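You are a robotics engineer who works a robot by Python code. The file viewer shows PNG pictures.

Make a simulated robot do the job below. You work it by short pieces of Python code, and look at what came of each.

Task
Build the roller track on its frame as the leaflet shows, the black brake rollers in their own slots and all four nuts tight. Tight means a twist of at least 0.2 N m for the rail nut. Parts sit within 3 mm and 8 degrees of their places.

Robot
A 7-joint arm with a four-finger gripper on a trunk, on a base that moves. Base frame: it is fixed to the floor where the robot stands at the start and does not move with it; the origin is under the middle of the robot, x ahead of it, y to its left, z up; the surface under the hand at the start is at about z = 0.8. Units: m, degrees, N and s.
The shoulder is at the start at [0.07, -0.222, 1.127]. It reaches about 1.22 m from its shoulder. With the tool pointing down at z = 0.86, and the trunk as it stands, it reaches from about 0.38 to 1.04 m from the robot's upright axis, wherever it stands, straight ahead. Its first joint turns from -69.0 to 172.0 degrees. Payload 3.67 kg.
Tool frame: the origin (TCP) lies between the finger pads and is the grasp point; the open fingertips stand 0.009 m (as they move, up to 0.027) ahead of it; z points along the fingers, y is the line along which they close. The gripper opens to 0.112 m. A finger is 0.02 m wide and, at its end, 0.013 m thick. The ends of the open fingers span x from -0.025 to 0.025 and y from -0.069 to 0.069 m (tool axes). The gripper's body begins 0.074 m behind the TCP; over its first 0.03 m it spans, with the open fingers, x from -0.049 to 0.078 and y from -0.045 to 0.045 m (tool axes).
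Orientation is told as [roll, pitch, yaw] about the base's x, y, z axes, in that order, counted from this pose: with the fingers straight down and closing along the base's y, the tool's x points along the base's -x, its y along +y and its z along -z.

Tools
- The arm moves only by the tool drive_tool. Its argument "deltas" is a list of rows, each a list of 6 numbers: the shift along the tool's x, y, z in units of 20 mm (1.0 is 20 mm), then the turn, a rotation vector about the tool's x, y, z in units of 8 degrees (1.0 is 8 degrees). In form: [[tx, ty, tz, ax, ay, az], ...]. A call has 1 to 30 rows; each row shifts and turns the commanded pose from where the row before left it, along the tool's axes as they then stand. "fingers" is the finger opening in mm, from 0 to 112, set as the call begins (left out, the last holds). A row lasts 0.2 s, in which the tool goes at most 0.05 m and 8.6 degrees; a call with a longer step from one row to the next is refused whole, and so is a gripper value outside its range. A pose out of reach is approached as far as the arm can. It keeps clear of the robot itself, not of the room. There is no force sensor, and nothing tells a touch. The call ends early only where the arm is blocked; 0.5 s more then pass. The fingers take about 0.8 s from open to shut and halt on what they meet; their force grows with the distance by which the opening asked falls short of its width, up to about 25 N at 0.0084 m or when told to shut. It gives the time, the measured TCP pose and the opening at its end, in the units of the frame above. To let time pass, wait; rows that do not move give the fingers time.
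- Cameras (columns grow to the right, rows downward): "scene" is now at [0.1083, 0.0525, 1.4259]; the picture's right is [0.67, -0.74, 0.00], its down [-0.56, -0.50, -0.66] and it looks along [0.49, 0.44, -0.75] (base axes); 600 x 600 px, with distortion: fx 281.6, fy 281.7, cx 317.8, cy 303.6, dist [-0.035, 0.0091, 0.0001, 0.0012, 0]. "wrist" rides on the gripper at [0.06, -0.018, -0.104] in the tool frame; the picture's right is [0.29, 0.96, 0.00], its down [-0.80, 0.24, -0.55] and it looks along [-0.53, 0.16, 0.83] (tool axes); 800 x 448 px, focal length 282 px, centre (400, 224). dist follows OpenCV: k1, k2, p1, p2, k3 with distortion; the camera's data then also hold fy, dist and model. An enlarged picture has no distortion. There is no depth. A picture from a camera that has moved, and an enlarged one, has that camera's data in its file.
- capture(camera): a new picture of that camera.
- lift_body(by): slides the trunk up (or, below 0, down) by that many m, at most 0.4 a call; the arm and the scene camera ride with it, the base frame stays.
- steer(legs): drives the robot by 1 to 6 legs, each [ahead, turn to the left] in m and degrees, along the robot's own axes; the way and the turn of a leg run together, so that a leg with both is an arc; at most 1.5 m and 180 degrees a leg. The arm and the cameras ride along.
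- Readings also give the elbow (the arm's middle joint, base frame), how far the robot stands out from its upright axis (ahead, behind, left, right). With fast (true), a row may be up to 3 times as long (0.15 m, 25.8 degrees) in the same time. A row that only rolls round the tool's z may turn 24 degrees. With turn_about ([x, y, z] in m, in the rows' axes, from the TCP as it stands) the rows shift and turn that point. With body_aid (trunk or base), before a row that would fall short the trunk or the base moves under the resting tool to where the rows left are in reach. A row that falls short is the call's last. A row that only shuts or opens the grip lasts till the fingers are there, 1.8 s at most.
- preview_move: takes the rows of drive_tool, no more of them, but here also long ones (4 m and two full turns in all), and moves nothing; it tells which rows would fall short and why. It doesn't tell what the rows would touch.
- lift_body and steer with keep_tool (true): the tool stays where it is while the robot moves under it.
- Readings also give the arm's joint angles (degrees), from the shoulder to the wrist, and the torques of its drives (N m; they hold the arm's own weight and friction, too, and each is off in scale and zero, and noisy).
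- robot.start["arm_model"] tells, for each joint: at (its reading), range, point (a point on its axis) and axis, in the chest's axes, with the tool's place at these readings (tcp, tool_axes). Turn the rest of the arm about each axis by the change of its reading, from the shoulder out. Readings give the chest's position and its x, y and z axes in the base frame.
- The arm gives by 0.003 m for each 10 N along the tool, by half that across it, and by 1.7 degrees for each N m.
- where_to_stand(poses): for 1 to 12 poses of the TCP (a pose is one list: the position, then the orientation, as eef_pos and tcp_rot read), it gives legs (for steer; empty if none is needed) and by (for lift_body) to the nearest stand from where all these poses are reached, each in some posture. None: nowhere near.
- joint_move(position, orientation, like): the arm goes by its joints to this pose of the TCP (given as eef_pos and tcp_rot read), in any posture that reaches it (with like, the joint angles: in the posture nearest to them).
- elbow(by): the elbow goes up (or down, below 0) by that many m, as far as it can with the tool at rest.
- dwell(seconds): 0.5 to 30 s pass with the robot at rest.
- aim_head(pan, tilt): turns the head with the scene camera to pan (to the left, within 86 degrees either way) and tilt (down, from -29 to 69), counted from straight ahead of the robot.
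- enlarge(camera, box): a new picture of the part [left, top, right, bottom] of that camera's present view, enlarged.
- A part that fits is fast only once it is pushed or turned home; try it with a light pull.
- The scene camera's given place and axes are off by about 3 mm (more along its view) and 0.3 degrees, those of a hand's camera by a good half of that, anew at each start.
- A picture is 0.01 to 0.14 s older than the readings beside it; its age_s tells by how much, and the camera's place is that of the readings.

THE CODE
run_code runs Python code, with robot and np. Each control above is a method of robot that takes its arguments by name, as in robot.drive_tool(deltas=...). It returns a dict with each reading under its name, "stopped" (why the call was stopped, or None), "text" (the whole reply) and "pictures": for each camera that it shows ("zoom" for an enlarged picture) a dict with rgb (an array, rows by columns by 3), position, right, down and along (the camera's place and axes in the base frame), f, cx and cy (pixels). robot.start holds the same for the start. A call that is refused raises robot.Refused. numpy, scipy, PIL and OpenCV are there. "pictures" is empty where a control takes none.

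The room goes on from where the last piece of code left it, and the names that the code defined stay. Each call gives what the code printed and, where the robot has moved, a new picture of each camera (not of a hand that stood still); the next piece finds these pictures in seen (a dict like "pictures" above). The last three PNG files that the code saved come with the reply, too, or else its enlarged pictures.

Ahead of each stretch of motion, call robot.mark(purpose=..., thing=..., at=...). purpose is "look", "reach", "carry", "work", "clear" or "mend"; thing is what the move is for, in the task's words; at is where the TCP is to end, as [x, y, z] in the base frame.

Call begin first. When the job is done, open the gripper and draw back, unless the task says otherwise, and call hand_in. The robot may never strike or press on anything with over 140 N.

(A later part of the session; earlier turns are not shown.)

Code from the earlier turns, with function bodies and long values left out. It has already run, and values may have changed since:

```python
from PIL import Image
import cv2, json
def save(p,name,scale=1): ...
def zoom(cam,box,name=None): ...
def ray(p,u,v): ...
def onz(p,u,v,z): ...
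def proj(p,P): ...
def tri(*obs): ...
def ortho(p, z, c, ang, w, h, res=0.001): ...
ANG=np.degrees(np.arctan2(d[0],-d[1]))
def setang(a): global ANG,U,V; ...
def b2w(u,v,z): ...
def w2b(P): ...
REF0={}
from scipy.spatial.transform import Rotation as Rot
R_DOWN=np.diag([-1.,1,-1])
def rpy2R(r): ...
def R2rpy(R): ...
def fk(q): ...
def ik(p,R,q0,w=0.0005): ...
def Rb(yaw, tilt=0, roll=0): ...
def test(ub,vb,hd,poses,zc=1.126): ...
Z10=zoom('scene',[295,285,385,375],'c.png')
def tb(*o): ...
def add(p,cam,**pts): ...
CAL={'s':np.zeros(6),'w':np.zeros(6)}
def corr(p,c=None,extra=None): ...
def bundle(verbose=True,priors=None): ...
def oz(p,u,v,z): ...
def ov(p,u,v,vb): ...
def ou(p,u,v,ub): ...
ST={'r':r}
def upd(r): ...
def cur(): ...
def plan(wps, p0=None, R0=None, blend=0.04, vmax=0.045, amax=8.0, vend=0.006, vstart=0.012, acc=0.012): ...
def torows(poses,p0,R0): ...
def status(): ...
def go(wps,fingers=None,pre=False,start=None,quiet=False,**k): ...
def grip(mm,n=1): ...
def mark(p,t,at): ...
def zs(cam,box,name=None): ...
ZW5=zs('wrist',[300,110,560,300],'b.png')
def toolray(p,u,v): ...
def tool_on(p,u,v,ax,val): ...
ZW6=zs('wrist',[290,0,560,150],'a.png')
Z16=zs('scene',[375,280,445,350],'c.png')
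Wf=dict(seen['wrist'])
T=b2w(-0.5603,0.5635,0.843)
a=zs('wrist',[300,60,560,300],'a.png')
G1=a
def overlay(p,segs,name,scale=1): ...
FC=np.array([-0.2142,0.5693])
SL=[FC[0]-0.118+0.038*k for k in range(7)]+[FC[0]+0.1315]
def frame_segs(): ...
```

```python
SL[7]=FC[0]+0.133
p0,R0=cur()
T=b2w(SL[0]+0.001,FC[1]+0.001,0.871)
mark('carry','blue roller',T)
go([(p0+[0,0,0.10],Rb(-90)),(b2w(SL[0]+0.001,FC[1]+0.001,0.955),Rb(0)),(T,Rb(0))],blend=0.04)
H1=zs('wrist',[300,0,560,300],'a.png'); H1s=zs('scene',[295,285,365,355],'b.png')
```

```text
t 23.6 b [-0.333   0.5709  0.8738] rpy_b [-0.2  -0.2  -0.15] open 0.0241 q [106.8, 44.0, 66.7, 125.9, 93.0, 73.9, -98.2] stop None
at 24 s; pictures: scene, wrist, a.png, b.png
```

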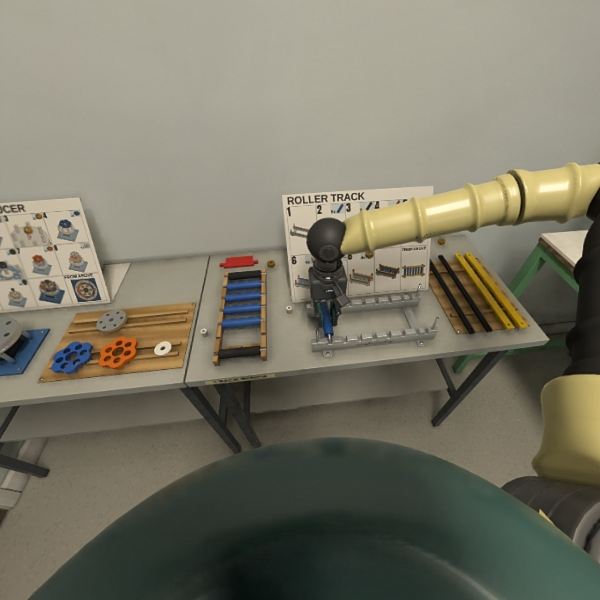

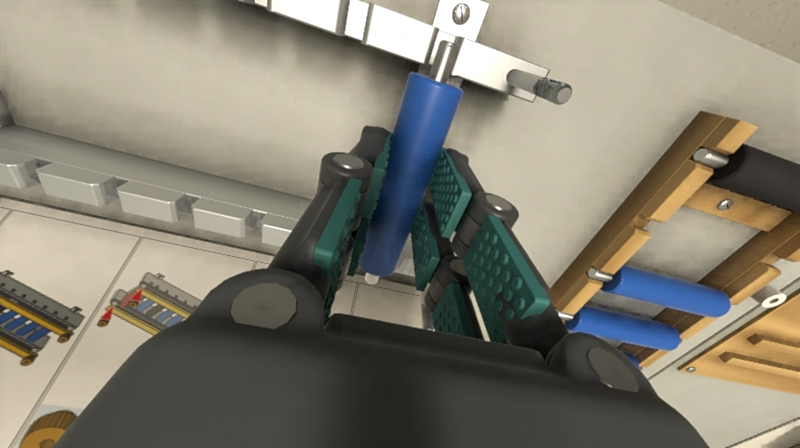

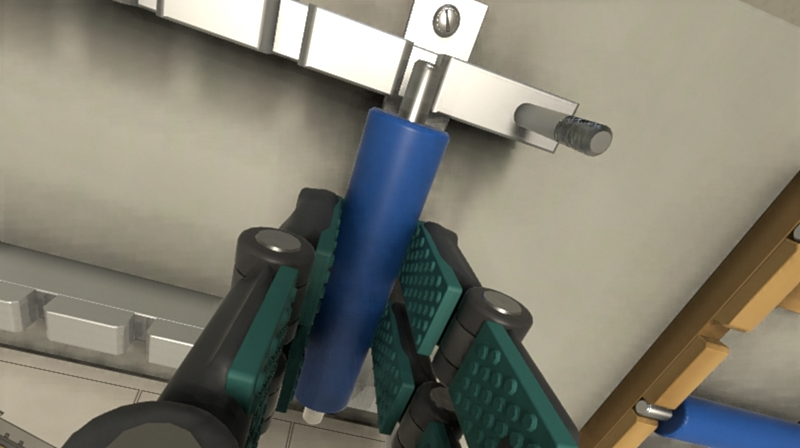

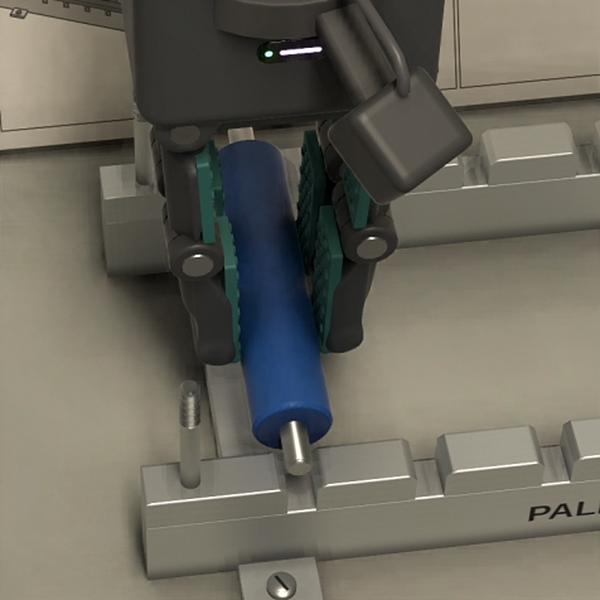

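```python
r=robot.capture(camera='wrist'); print(r['text'])
add(H1,'w',NL=(600,141),screw=(446,20))
add(H1s,'s',NL=(189,385),screw=(281,585))
PT=bundle(False); print(CAL,w2b(PT['NL']))
X,e=tri((corr(H1),424,63),(corr(H1s),299,467)); print('axle end',w2b(X),e)
t,R=H1['tcp']; print('tool',R.T@(X-t))
X2,e=tri((corr(H1),313,417),(corr(H1s),241,128)); print('far axle end',w2b(X2),e)
```

```text
taken
{'s': array([ 0.149 ,  1.0617, -0.5898, -0.1088, -0.1208, -0.0526]), 'w': array([-0.5472, -0.0654, -1.2929,  0.1748, -0.0083, -0.1461])} [-0.3644  0.5098  0.8858]
axle end [-0.3321  0.5068  0.8447] [0.6, 0.6]
tool [ 0.0642 -0.001   0.0289]
far axle end [-0.3323  0.6326  0.8538] [0.55, 0.55]
at 24 s; pictures: none, as the robot has not moved
```

```python
def rel(d,fingers=None,**k):
    p0,R0=cur(); return go([(p0+b2w(*d),R0)],fingers=fingers,**k)
mark('carry','blue roller',cur()[0]+[0,0,-0.018])
rel((0,0,-0.018),vend=0.004,vstart=0.007,acc=0.004)
mark('clear','blue roller',cur()[0])
grip(34)
a=zs('wrist',[300,0,560,300],'a.png'); b=zs('scene',[295,290,365,360],'b.png')
```

```text
t 25.0 b [-0.3324  0.5695  0.8575] rpy_b [-0.1   0.1  -0.05] open 0.0234 q [105.8, 43.9, 65.9, 125.5, 92.1, 73.0, -98.3] stop None
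t 25.8 b [-0.3321  0.5702  0.8536] rpy_b [-0.    0.2  -0.05] open 0.0342 q [105.6, 43.9, 65.6, 125.5, 91.7, 72.7, -98.3] stop None
at 26 s; pictures: scene, wrist, a.png, b.png
```

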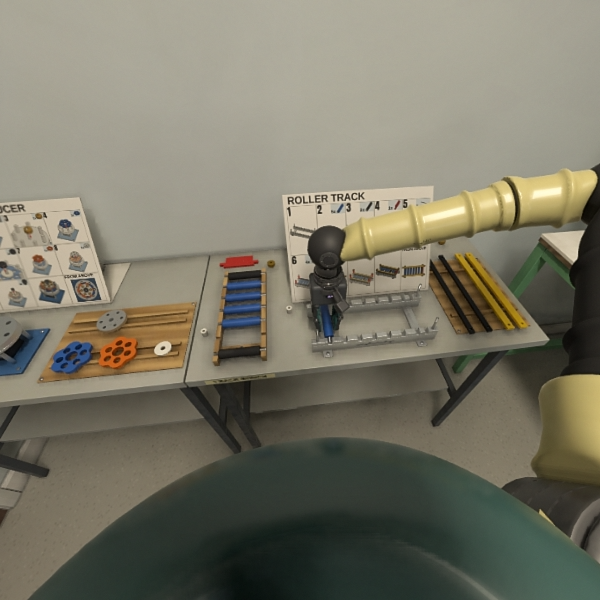

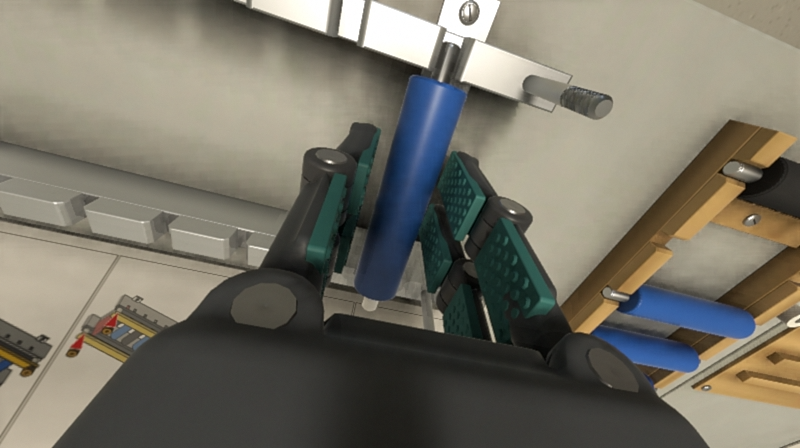

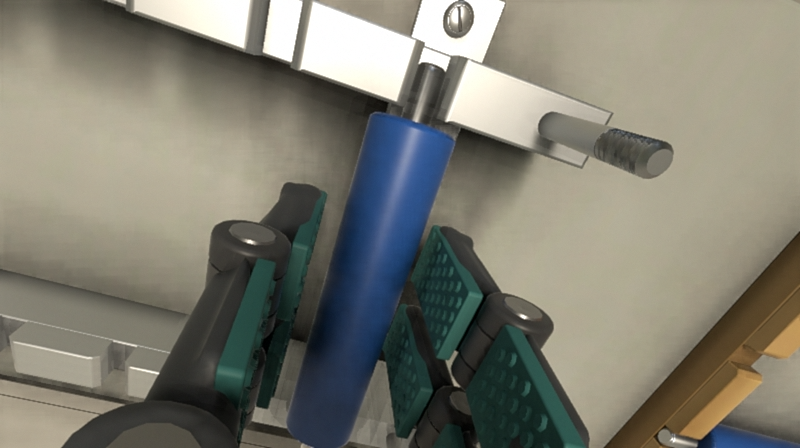

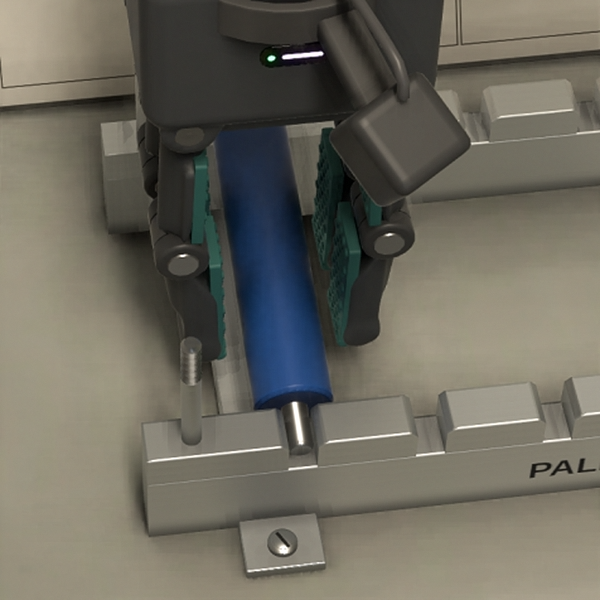

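```python
M1=zs('wrist',[385,15,505,105],'a.png'); M2=zs('wrist',[315,245,445,320],'b.png'); M3=zs('scene',[308,320,358,370],'c.png')
```

```text
at 26 s; pictures: a.png, b.png, c.png
```

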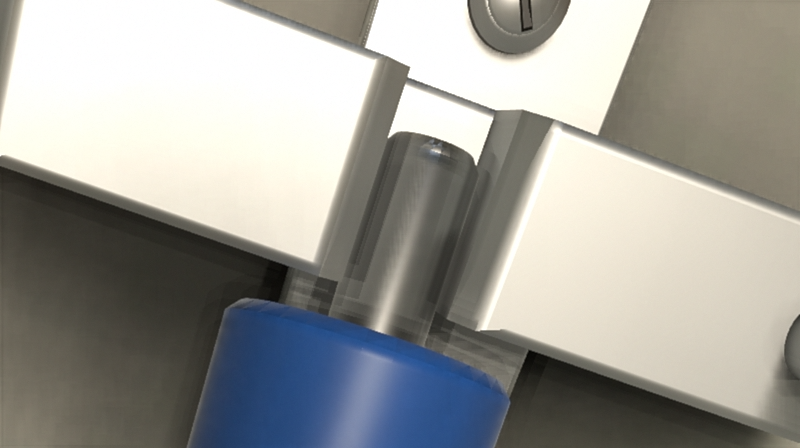

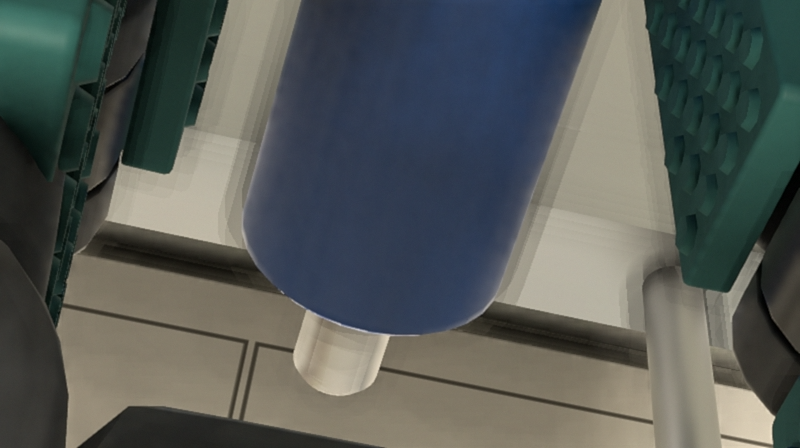

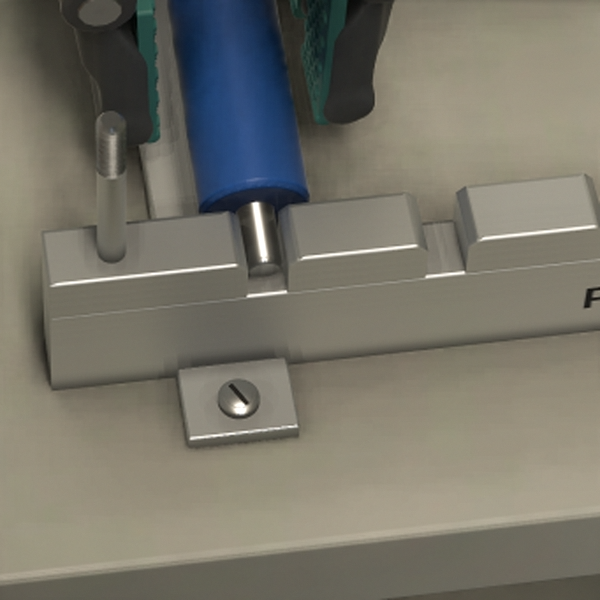

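```python
print('near rail edges',oz(M1,100,183,0.838),oz(M1,700,393,0.838),'outer',oz(M1,300,27,0.838),oz(M1,700,172,0.838))
print('body near end',oz(M1,226,308,0.8335),oz(M1,508,400,0.8335),'axle end',oz(M1,433,146,0.831))
print('far rail inner',oz(M2,215,135,0.838),oz(M2,600,221,0.838),'outer',oz(M2,150,230,0.838),oz(M2,560,313,0.838))
print('far body end',oz(M2,245,225,0.848),oz(M2,497,295,0.848))
print('rack roller body',oz(G1,363,28,0.82),oz(G1,461,57,0.82),oz(G1,271,380,0.82),oz(G1,336,392,0.82))
print('rack roller2',oz(ZW6,594,270,0.82),oz(ZW6,712,314,0.82),oz(ZW6,352,184,0.82),oz(ZW6,476,226,0.82),oz(ZW5,247,257,0.82),oz(ZW5,324,274,0.82))
N1=zs('wrist',[100,150,300,280],'a.png')
```

```text
near rail edges [-0.3084  0.5167  0.838 ] [-0.3573  0.5167  0.838 ] outer [-0.3193  0.5037  0.838 ] [-0.3501  0.5034  0.838 ]
body near end [-0.32    0.5222  0.8335] [-0.3442  0.5219  0.8335] axle end [-0.3319  0.5073  0.831 ]
far rail inner [-0.3162  0.6237  0.838 ] [-0.3548  0.6239  0.838 ] outer [-0.3124  0.638   0.838 ] [-0.355   0.6375  0.838 ]
far body end [-0.3206  0.6243  0.848 ] [-0.3451  0.6264  0.848 ]
rack roller body [-0.6091  0.5534  0.82  ] [-0.6099  0.5762  0.82  ] [-0.5042  0.5558  0.82  ] [-0.5052  0.5774  0.82  ]
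rack roller2 [-0.611   0.5993  0.82  ] [-0.6108  0.6242  0.82  ] [-0.611   0.5523  0.82  ] [-0.6113  0.5757  0.82  ] [-0.5095  0.5529  0.82  ] [-0.5105  0.5769  0.82  ]
at 26 s; pictures: a.png
```

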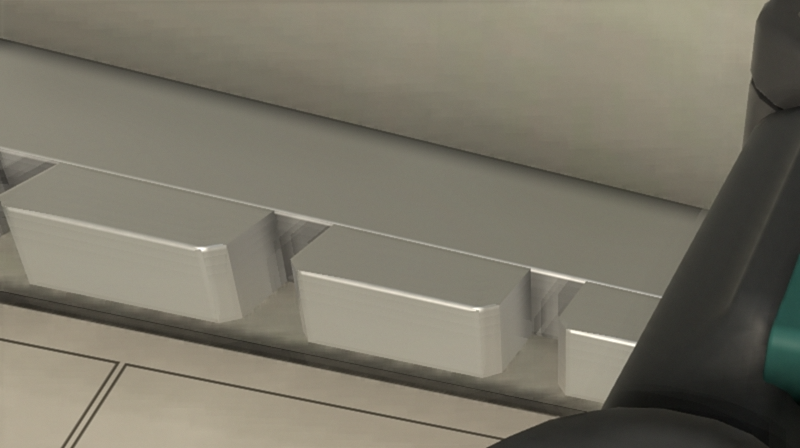

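```python
mark('mend','blue roller',b2w(-0.3321,0.5695,0.846))
grip(20)
p0,R0=cur()
p1=p0+b2w(0,-0.0032,0.0005)
piv=b2w(-0.3321,0.506,0.831); Q=Rot.from_rotvec(U*np.radians(-8.5)).as_matrix()
p2=piv+Q@(p1-piv); print(w2b(p2))
go([(p1,R0)],vend=0.002,vstart=0.002)
a=zs('wrist',[385,15,505,105],'a.png'); print('body near end')
```

```text
t 26.3 b [-0.3319  0.5705  0.8535] rpy_b [-0.    0.1  -0.05] open 0.0231 q [105.6, 43.9, 65.6, 125.6, 91.7, 72.7, -98.3] stop None
[-0.3319  0.57    0.8447]
t 27.0 b [-0.3329  0.5686  0.8532] rpy_b [-0.    0.2  -0.05] open 0.0231 q [105.6, 43.9, 65.6, 125.8, 91.7, 72.7, -98.0] stop None
body near end
at 27 s; pictures: scene, wrist, a.png
```

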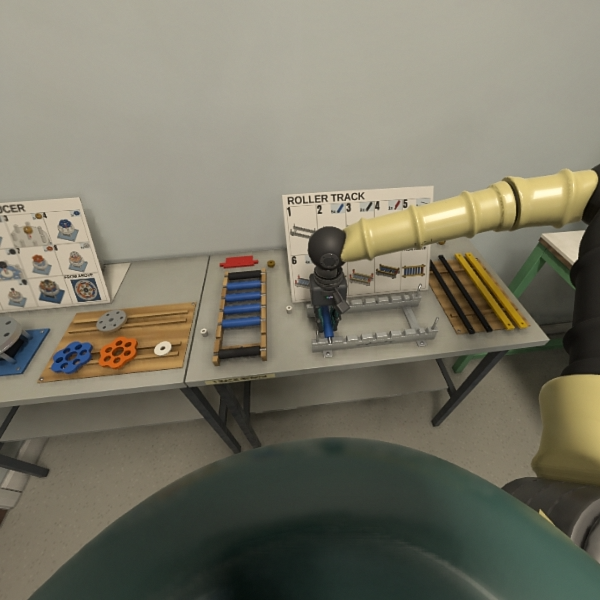

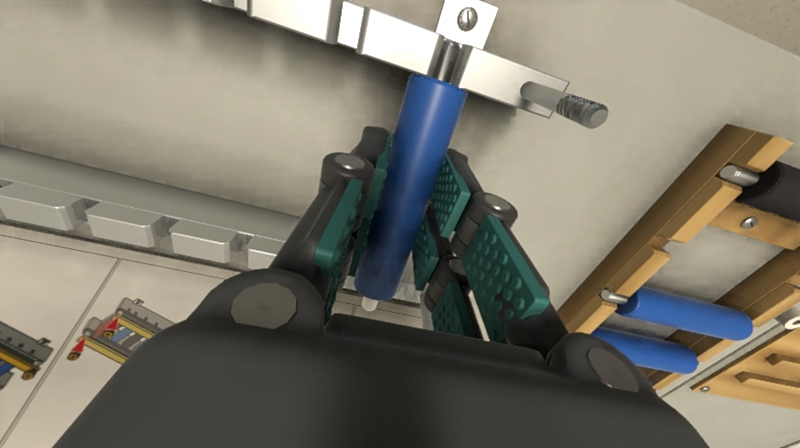

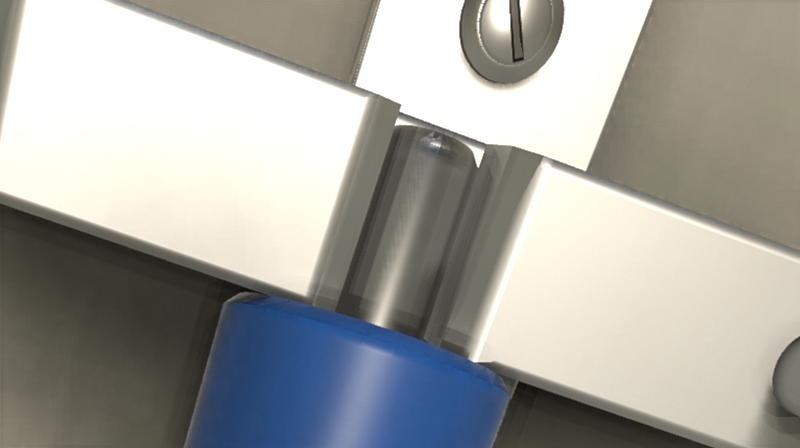

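```python
p1,R1=cur()
piv=b2w(-0.3321,0.507,0.831)
def rotabout(p,R,piv,axis,deg):
    Q=Rot.from_rotvec(np.array(axis)*np.radians(deg)).as_matrix(); return piv+Q@(p-piv),Q@R
p2,R2=rotabout(p1,R1,piv,U,-8.0); p2=p2+b2w(0.0005,0,0.0005)
go([(p2,R2)],vmax=0.01,amax=3,vend=0.004,vstart=0.006)
mark('clear','blue roller',cur()[0])
grip(34)
a=zs('wrist',[300,0,560,320],'a.png'); b=zs('scene',[295,290,365,360],'b.png')
```

```text
t 28.1 b [-0.332   0.57    0.8445] rpy_b [-0.    8.5  -0.05] open 0.0231 q [103.9, 43.0, 66.0, 121.4, 99.9, 74.3, -103.6] stop None
t 28.7 b [-0.3323  0.5706  0.8449] rpy_b [ 0.1   8.2  -0.15] open 0.0339 q [103.9, 43.0, 66.0, 121.4, 99.7, 74.2, -103.5] stop None
at 29 s; pictures: scene, wrist, a.png, b.png
```

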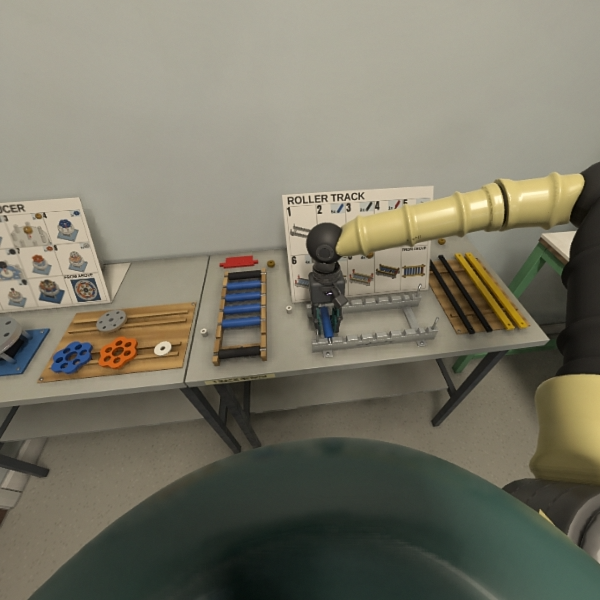

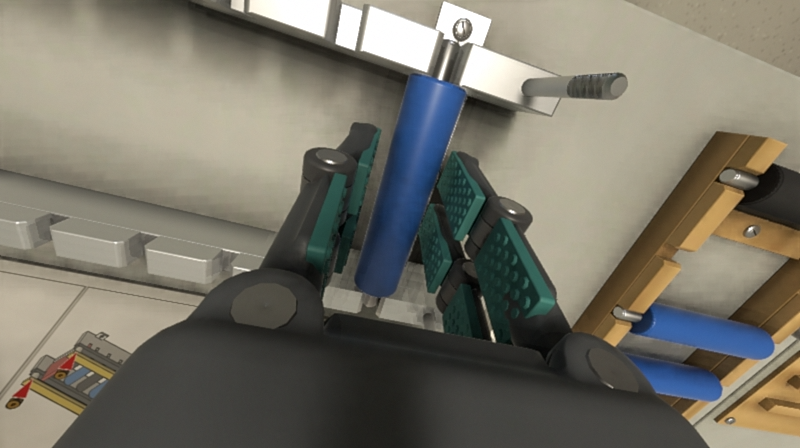

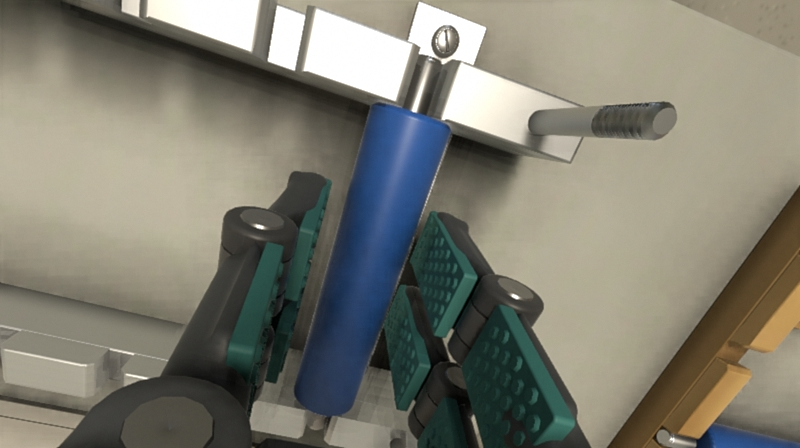

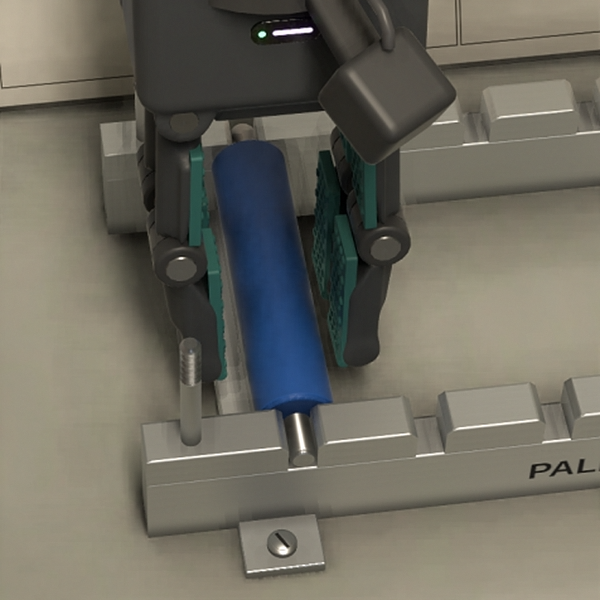

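```python
LOG=[]
ST['chain']=cur()
def send(poses,fingers=None,**kw):
    p0,R0=ST['chain']; rows=torows(poses,p0,R0)
    for i in range(0,len(rows),30):
        a=dict(deltas=rows[i:i+30],**kw)
        if fingers is not None and i==0: a['fingers']=float(fingers)
        r=upd(robot.drive_tool(**a))
        if r['stopped']:
            print('STOPPED',r['text']); ST['chain']=cur(); return r
        ST['chain']=poses[min(i+30,len(poses))-1]
    return r
def err():
    p,R=cur(); c,Rc=ST['chain']
    return np.r_[w2b(p-c)*1000,w2b(np.degrees(Rot.from_matrix(R@Rc.T).as_rotvec()))]
def status():
    r=ST['r']; p,R=cur()
    rp=Rot.from_matrix(Rot.from_euler('z',-ANG,degrees=True).as_matrix()@R@R_DOWN.T).as_euler('xyz',degrees=True)
    e=err(); LOG.append((w2b(p),e))
    print('t',r['clock'],'b',w2b(p).round(4),'rpy',rp.round(1),'err',e.round(1),'open',r['opening'],'q',np.round(r['joint angles']).astype(int),r['stopped'] or '')
def go(wps,fingers=None,pre=False,**k):
    p0,R0=ST['chain']; poses=plan(wps,p0,R0,**k)
    if pre:
        print(len(poses),robot.preview_move(deltas=torows(poses[::max(1,-(-len(poses)//29))]+poses[-1:],p0,R0))['text']); return
    r=send(poses,fingers); status(); return r
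def rel(d,fingers=None,**k):
    p0,R0=ST['chain']; return go([(p0+b2w(*d),R0)],fingers=fingers,**k)
RV=[0.5152+0.0482*k for k in range(7)]; RU=-0.5603
p0,R0=ST['chain']
T=b2w(RU,RV[2],0.875)
mark('reach','blue roller',T)
go([(p0+[0,0,0.10],Rb(0)),(b2w(RU,RV[2],0.94),Rb(-90)),(T,Rb(-90))],fingers=36)
a=zs('wrist',[300,0,560,320],'a.png'); b=zs('scene',[295,290,365,360],'b.png')
```

```text
t 33.0 b [-0.5609  0.6117  0.8748] rpy [ -0.3  -0.3 -89.7] err [-0.6  0.1 -0.2 -0.3 -0.3  0.3] open 0.0359 q [109  15  66 107 103  67  -3]
at 33 s; pictures: scene, wrist, a.png, b.png
```

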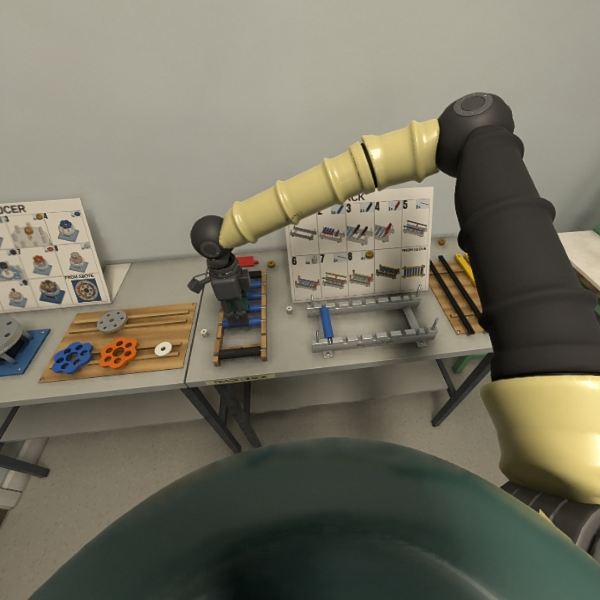

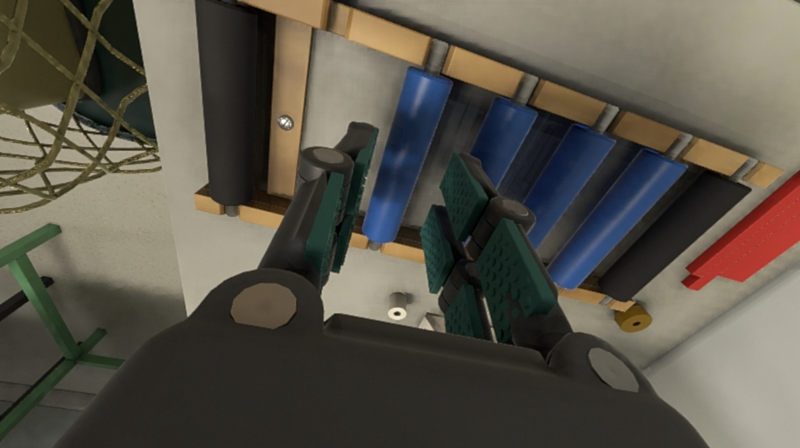

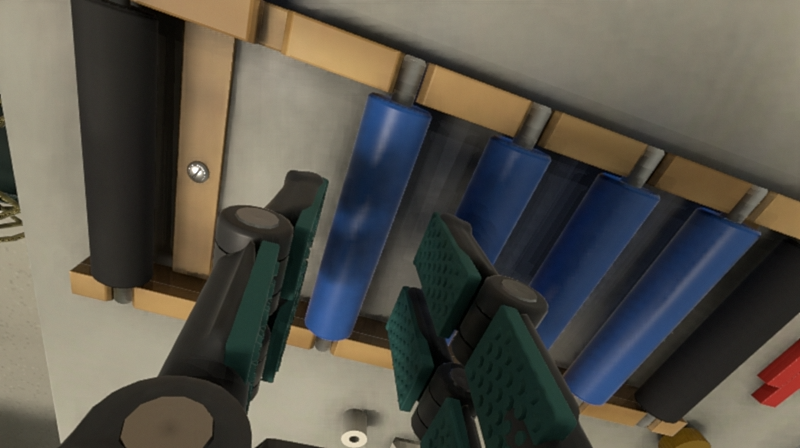

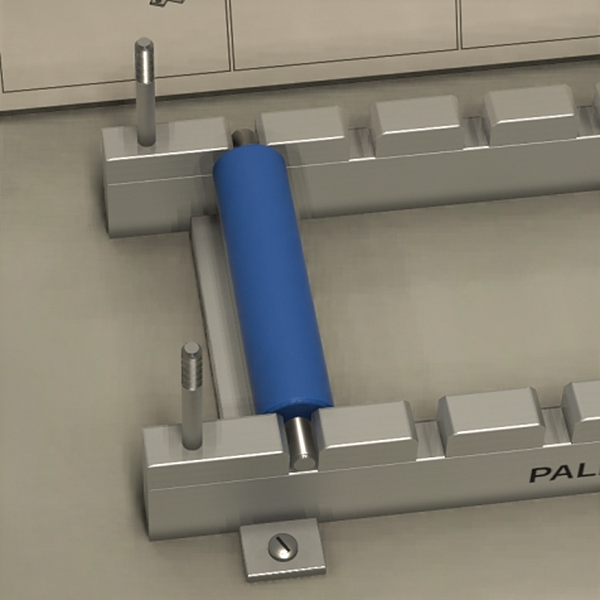

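```python
T=b2w(RU,RV[2],0.8425)
mark('reach','blue roller',T)
go([(T,Rb(-90))])
grip(19)
def inhand(p,black=False,z=0.024):
    im=p['rgb'].astype(int)
    m=(im[...,2]-im[...,0]>25)&(im[...,2]-im[...,1]>18)
    m=cv2.morphologyEx(m.astype(np.uint8),cv2.MORPH_CLOSE,np.ones((7,7),np.uint8))
    n,lab,st,_=cv2.connectedComponentsWithStats(m); k=lab[400,350]
    ys,xs=np.nonzero(lab==k)
    q=corr(p); t,R=p['tcp']
    d=np.array(q['along'])+((xs-q['cx'])/q['f'])[:,None]*q['right']+((ys-q['cy'])/q['f'])[:,None]*q['down']
    d=d@R; o=R.T@(q['position']-t); P=o+d*((z-o[2])/d[:,2])[:,None]
    xe=np.percentile(P[:,0],99.7); s=(P[:,0]<xe-0.003)&(P[:,0]>xe-0.006)
    lo,hi=P[s,1].min(),P[s,1].max()
    return xe,(lo+hi)/2,hi-lo
a=zs('wrist',[385,15,505,105],'a.png'); print(inhand(a))
```

```text
t 34.0 b [-0.5598  0.6115  0.8419] rpy [ -0.2  -0.3 -89.7] err [ 0.5 -0.1 -0.6 -0.2 -0.3  0.2] open 0.0359 q [107  15  64 107 101  65  -2] 
t 34.8 b [-0.5596  0.6116  0.8417] rpy [ -0.3  -0.3 -90.3] err [ 0.7  0.  -0.8 -0.3 -0.3 -0.3] open 0.0241 q [107  15  64 107 101  65  -1] 
(np.float64(0.05090390691366918), np.float64(0.0010479925962918642), np.float64(0.024237206437688764))
at 35 s; pictures: scene, wrist, a.png
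```

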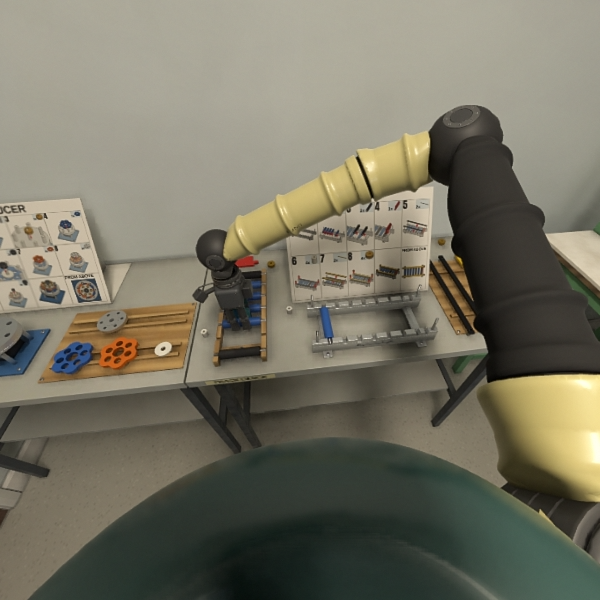

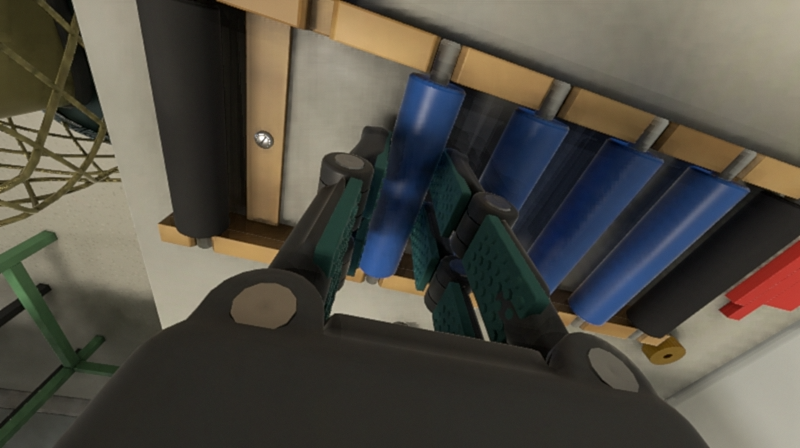

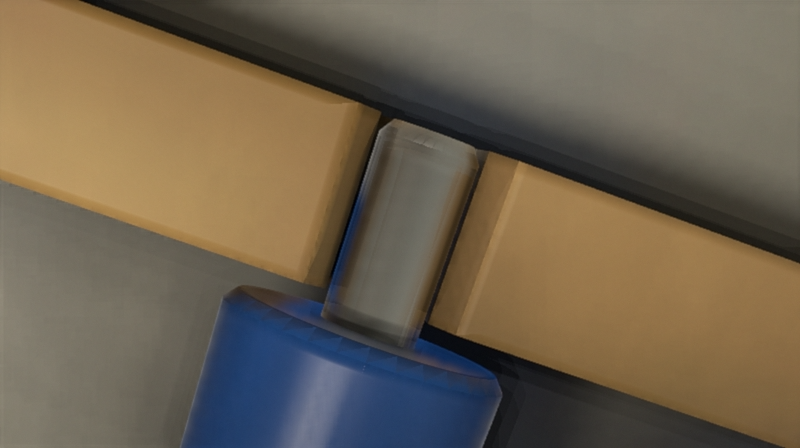

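```python
def carry_roller(k,thing,vv=0.5686,du=0.0005):
    p0,R0=ST['chain']
    T=b2w(SL[k]+du,vv,0.877)
    mark('carry',thing,b2w(SL[k]+du,vv,0.856))
    go([(p0+[0,0,0.10],Rb(-90)),(b2w(SL[k]+du,vv,0.955),Rb(0)),(T,Rb(0))],blend=0.045)
def check_slot(k,z=0.022):
    a=zs('wrist',[385,15,505,105]); t,R=a['tcp']
    segs=[]
    u=SL[k]
    for zz in (0.8385,):
        segs+= [[(u-0.03,0.5168,zz),(u+0.03,0.5168,zz)],[(u-0.03,0.503,zz),(u+0.03,0.503,zz)]]
    overlay(a,segs,'a.png')
    try:
        xe,y,w=inhand(a,z=z); P=w2b(t+R@np.array([xe-0.0007,y,z])); print('in hand',round(xe,4),round(y,4),round(w,4),'near end du,gap mm',round((P[0]-u)*1000,1),round((P[1]-0.5168)*1000,1))
    except Exception as e: print(e)
    return a
carry_roller(1,'blue roller'); a=check_slot(1); b=zs('scene',[305,290,375,360],'b.png')
```

```text
t 39.0 b [-0.2949  0.5683  0.8773] rpy [-0.2  0.   0.1] err [-1.2 -0.3  0.3  0.  -0.2  0. ] open 0.0241 q [ 108   49   66  127   93   75 -102] 
in hand 0.0491 -0.0002 0.0236 near end du,gap mm -0.3 3.1
at 39 s; pictures: scene, wrist, a.png, b.png
```

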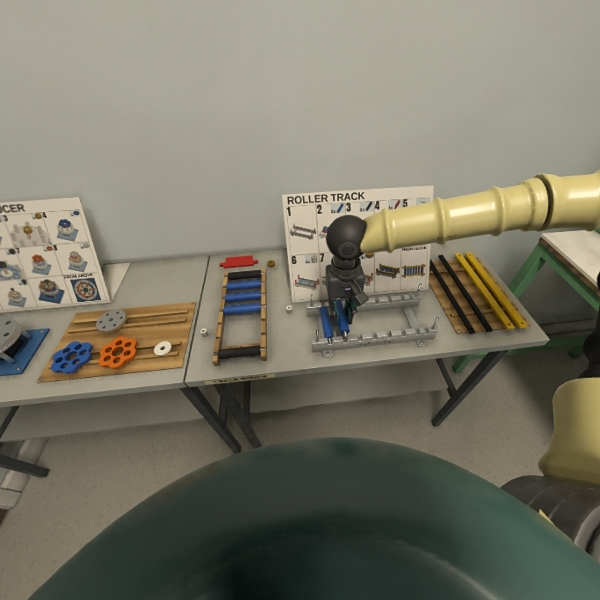

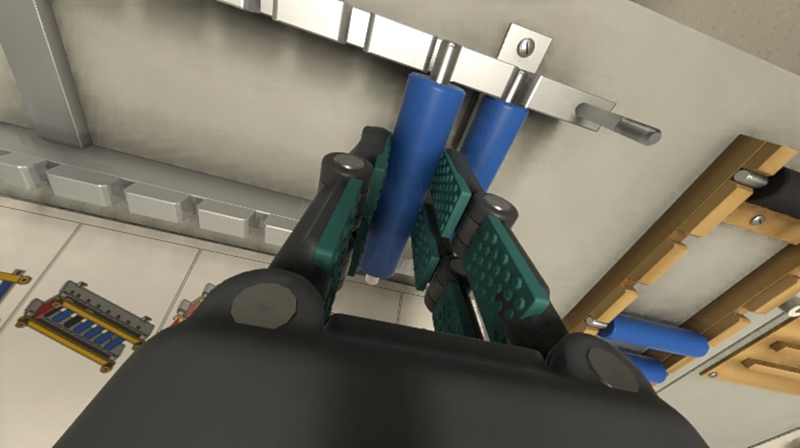

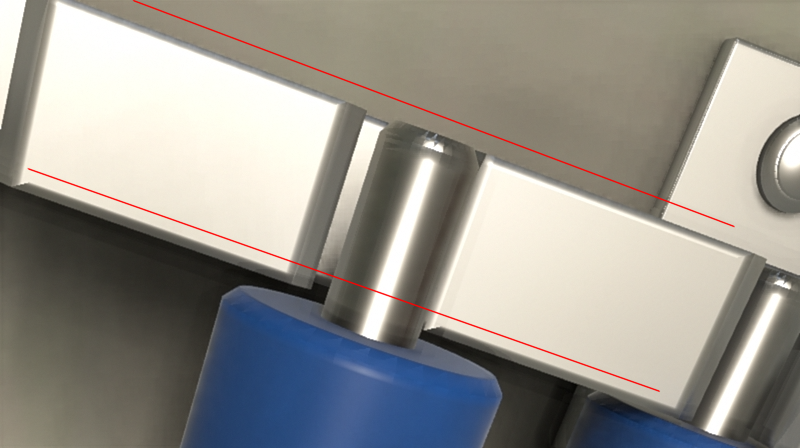

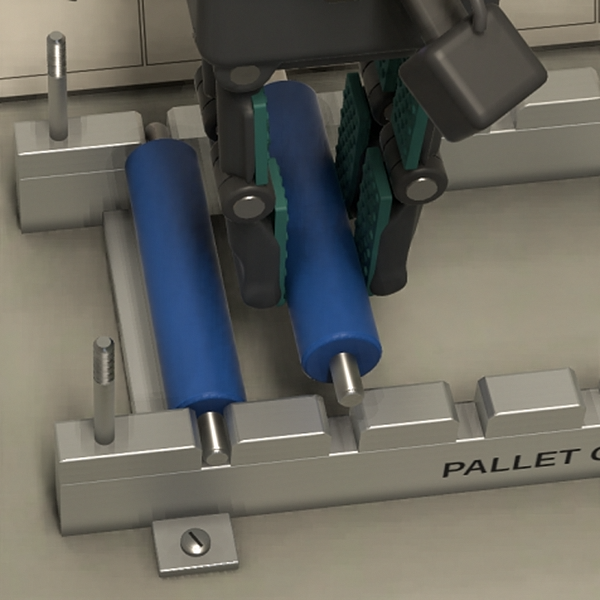

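```python
def camtool(p,t,R): 
    return R.T@(p['position']-t)
t,R=cur()
print('zoom',camtool(a,t,R),a['age_s'],R.T@a['along'])
print('seen',camtool(seen['wrist'],t,R),seen['wrist']['age_s'],R.T@seen['wrist']['along'])
print('ret',camtool(ST['r']['pictures']['wrist'],t,R) if 'wrist' in ST['r']['pictures'] else None)
r=robot.enlarge(camera='wrist',box=[385,15,505,105]); print(r.keys(),r['text']); z=r['pictures']['zoom']
print('now',camtool(z,t,R),z['age_s'],R.T@z['along'])
for nm,p in dict(M1=M1,H1=H1,G1=G1,ZW5=ZW5).items(): print(nm,camtool(p,*p['tcp']),p['tcp'][1].T@p['along'])
z['cam']='w'
overlay(z,[[(-0.33,0.5168,0.8385),(-0.26,0.5168,0.8385)],[(-0.33,0.503,0.8385),(-0.26,0.503,0.8385)]],'a.png')
```

```text
zoom [ 0.0584 -0.0184 -0.1018] 0.054 [-0.5299  0.1592  0.8329]
seen [ 0.0584 -0.0184 -0.1018] 0.054 [-0.5299  0.1592  0.8329]
ret None
dict_keys(['stopped', 'text', '4.98 times; it has an f, cx and cy of its own', 'pictures']) 4.98 times; it has an f, cx and cy of its own
now [ 0.0584 -0.0184 -0.1018] 0.054 [-0.5299  0.1592  0.8329]
M1 [ 0.0587 -0.0188 -0.1036] [-0.5305  0.1589  0.8326]
H1 [ 0.0599 -0.0185 -0.1026] [-0.5293  0.1597  0.8333]
G1 [ 0.0602 -0.0161 -0.104 ] [-0.5308  0.1591  0.8324]
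ZW5 [ 0.0607 -0.0164 -0.1035] [-0.5296  0.159   0.8332]
at 39 s; pictures: a.png
```

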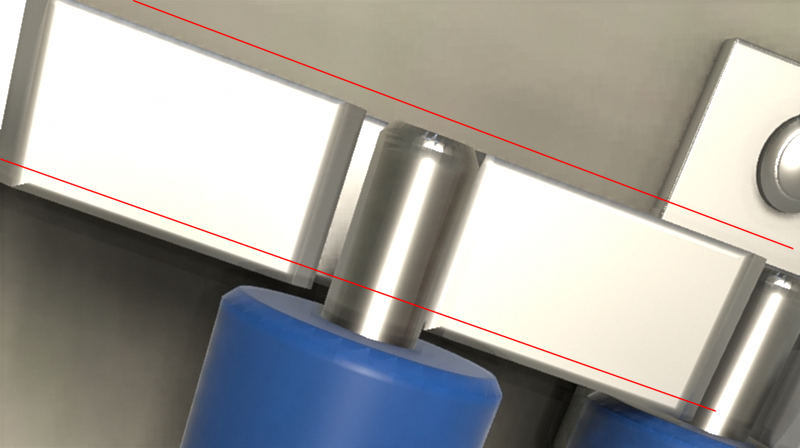

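```python
print(ST['r']['text']); print(a['position'])
r=upd(robot.dwell(seconds=0.5)); status(); print(r['text'])
a2=zs('wrist',[385,15,505,105]); print(a2['position'],camtool(a2,*cur()))
overlay(a2,[[(-0.33,0.5168,0.8385),(-0.26,0.5168,0.8385)],[(-0.33,0.503,0.8385),(-0.26,0.503,0.8385)]],'a.png')
```

```text
clock: 39.0
eef_pos: [0.4143, 0.4881, 0.8773]
tcp_rot: [-0.2, 0.0, 22.3]
opening: 0.0241
joint angles: [107.9, 48.8, 65.8, 127.4, 93.0, 74.9, -101.7]
joint torques: [35.38, -8.74, 17.33, -0.16, 0.18, 0.01, -0.2]
elbow: [0.4637, 0.0272, 1.2207]
joints allow a turn about the tool's z of: [270.0, -70.0]
trunk travel left (down, up): [-0.575, 0.265]
robot x, y, heading: [-0.1731, 0.3837, 24.9]
stands out: [0.628, 0.28, 0.3, 0.681]
chest position: [-0.1712, 0.3825, 1.1246]
chest axes: [[0.9068, 0.4215, -0.0003], [-0.4215, 0.9068, 0.0005], [0.0005, -0.0003, 1.0]]
head pan, tilt: [-10.0, 48.0]
[0.3671 0.4492 0.9792]
t 39.5 b [-0.295   0.5682  0.8776] rpy [-0.2  0.   0.1] err [-1.3 -0.4  0.6  0.  -0.2  0. ] open 0.0241 q [ 108   49   66  127   93   75 -102] 
clock: 39.5
eef_pos: [0.4142, 0.4882, 0.8776]
tcp_rot: [-0.2, 0.0, 22.3]
opening: 0.0241
joint angles: [107.9, 48.8, 65.8, 127.4, 93.0, 74.9, -101.7]
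joint torques: [35.11, -8.63, 17.5, -0.52, 0.18, 0.05, -0.19]
elbow: [0.4641, 0.0273, 1.2243]
trunk travel left (down, up): [-0.575, 0.265]
robot x, y, heading: [-0.1731, 0.3837, 24.9]
stands out: [0.628, 0.28, 0.3, 0.681]
chest position: [-0.1713, 0.3825, 1.1246]
chest axes: [[0.9068, 0.4216, -0.0002], [-0.4216, 0.9068, 0.0005], [0.0004, -0.0003, 1.0]]
head pan, tilt: [-10.0, 48.0]
[0.367  0.4494 0.9795] [ 0.0584 -0.0183 -0.1018]
at 40 s; pictures: scene, wrist, a.png
```

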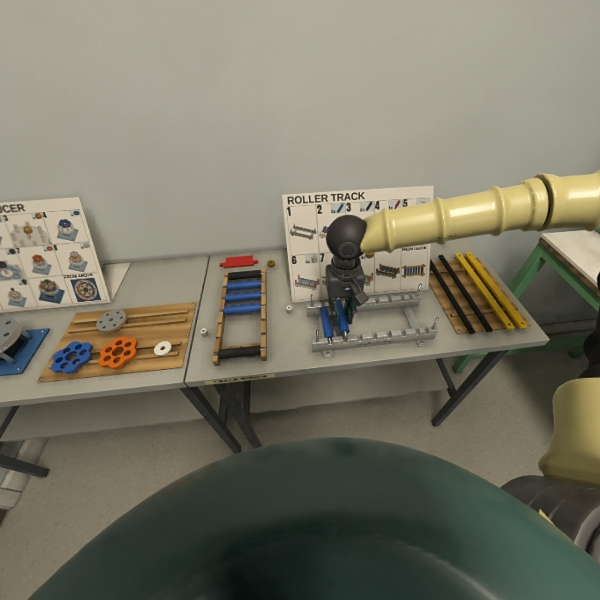

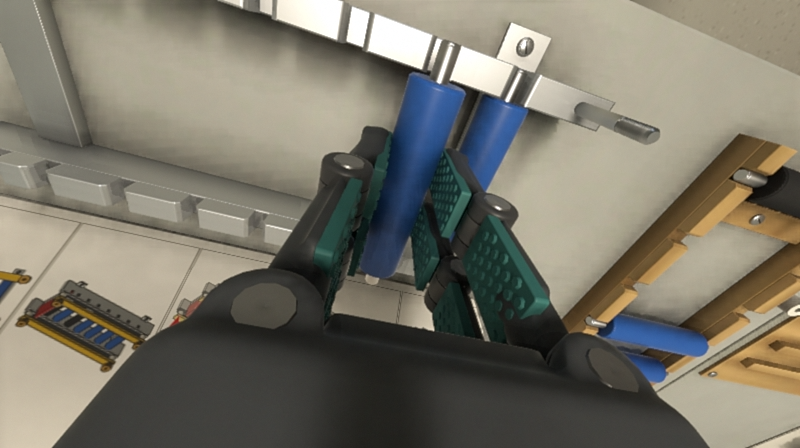

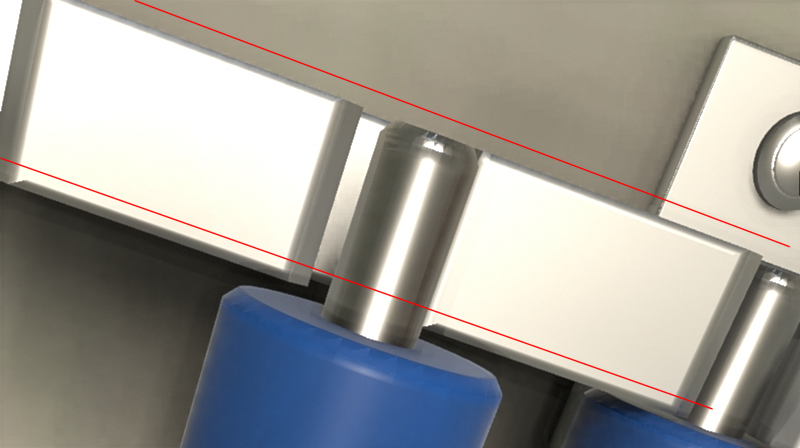

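```python
pp=[M1,H1,G1,ZW5,a2]
Mt=np.mean([p['tcp'][1].T@np.stack([p['right'],p['down'],p['along']],1) for p in pp],0); u_,s_,vt=np.linalg.svd(Mt); MT=u_@vt
CT=np.array([0.0597,-0.018,-0.1037]); print(MT)
def tcam(p):
    q=dict(p); q['position']=CT; q['right'],q['down'],q['along']=MT.T; q['cam']='w'; return corr(q)
def tz(p,u,v,z): return onz(tcam(p),u,v,z)
print('cam in tool',tcam(a2)['position'])
print('body end',tz(a2,222,297,0.022),tz(a2,501,388,0.022),'axle base',tz(a2,372,331,0.022))
zr=0.8776-0.8385
print('rail inner',tz(a2,100,213,zr),tz(a2,600,388,zr),'outer',tz(a2,200,50,zr),tz(a2,650,217,zr))
print('slot tops',tz(a2,335,100,zr),tz(a2,490,156,zr),tz(a2,289,278,zr),tz(a2,438,326,zr))
```

```text
[[ 0.2877 -0.7976 -0.5301]
 [ 0.9577  0.2397  0.1592]
 [ 0.0001 -0.5535  0.8329]]
cam in tool [ 0.0603 -0.0187 -0.1047]
body end [ 0.0495 -0.0119  0.022 ] [0.0499 0.0123 0.022 ] axle base [0.0507 0.0005 0.022 ]
rail inner [ 0.0512 -0.0233  0.0391] [0.0511 0.0254 0.0391] outer [ 0.065  -0.0183  0.0391] [0.065  0.0234 0.0391]
slot tops [ 0.065  -0.0063  0.0391] [0.0651 0.008  0.0391] [ 0.0513 -0.0056  0.0391] [0.0516 0.0088 0.0391]
at 40 s; pictures: none, as the robot has not moved
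```

```python
def seat(du,dv,z=0.857,op=28.5,thing='blue roller'):
    p0,R0=ST['chain']; p1=p0+b2w(du,dv,-0.003); p2=p1.copy(); p2[2]=z
    go([(p1,R0),(p2,R0)],vend=0.004,vstart=0.006,acc=0.004,blend=0.002)
seat(-0.0007,0.0005)
a=zs('wrist',[300,0,560,320],'a.png'); b=zs('scene',[305,295,365,355],'b.png')
```

```text
t 40.8 b [-0.2949  0.5679  0.8565] rpy [-0.2  0.   0.1] err [-0.5 -1.2 -0.5  0.  -0.2  0. ] open 0.0241 q [ 107   48   65  127   91   74 -101]
at 41 s; pictures: scene, wrist, a.png, b.png
```

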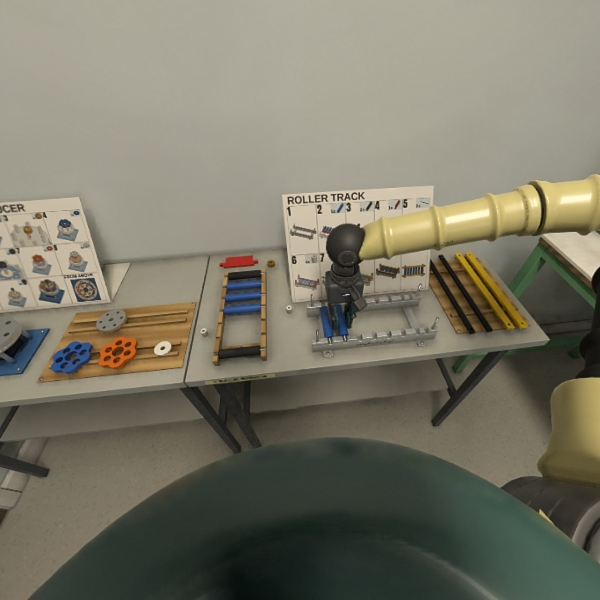

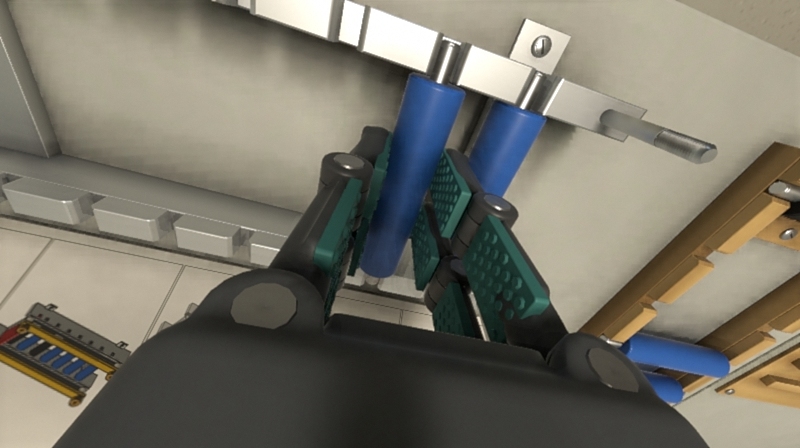

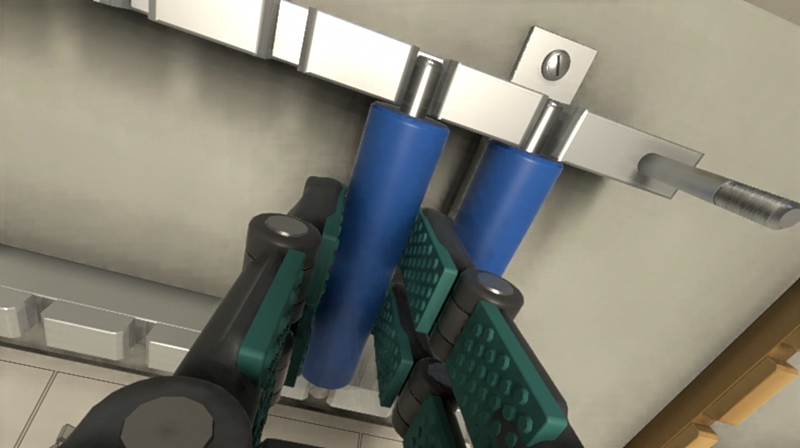

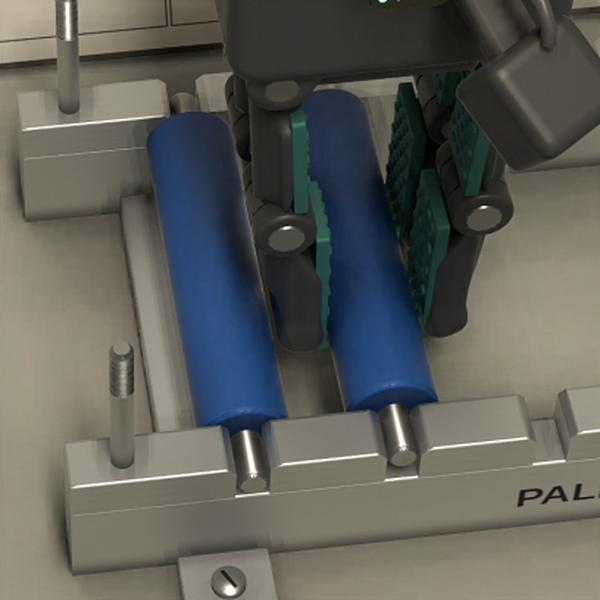

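```python
def fetch_roller(i,thing,z=0.8428):
    p0,R0=ST['chain']
    T=b2w(RU,RV[i],z)
    mark('reach',thing,T)
    go([(np.r_[p0[:2],0.95],Rb(0)),(b2w(RU,RV[i],0.945),Rb(-90)),(T,Rb(-90))],blend=0.04)
    grip(19)
mark('clear','blue roller',ST['chain'][0])
grip(29)
b=zs('scene',[305,295,365,355],'b.png')
p0,R0=ST['chain']
T=b2w(RU,RV[3],0.866)
mark('reach','blue roller',b2w(RU,RV[3],0.8428))
go([(np.r_[p0[:2],0.95],Rb(0)),(b2w(RU,RV[3],0.945),Rb(-90)),(T,Rb(-90))],blend=0.04)
a=zs('wrist',[300,0,560,320],'a.png'); c=zs('scene',[305,295,365,355],'c.png')
```

```text
t 41.6 b [-0.2948  0.5679  0.8564] rpy [-0.2  0.  -0.1] err [-0.4 -1.2 -0.6 -0.  -0.2 -0. ] open 0.0287 q [ 107   48   65  127   91   74 -101] 
t 45.9 b [-0.5622  0.6591  0.8663] rpy [  0.   -0.3 -90. ] err [-1.9 -0.7  0.3 -0.  -0.3 -0. ] open 0.0291 q [107  15  65 101 104  68  -8]
at 46 s; pictures: scene, wrist, b.png, a.png, c.png
```

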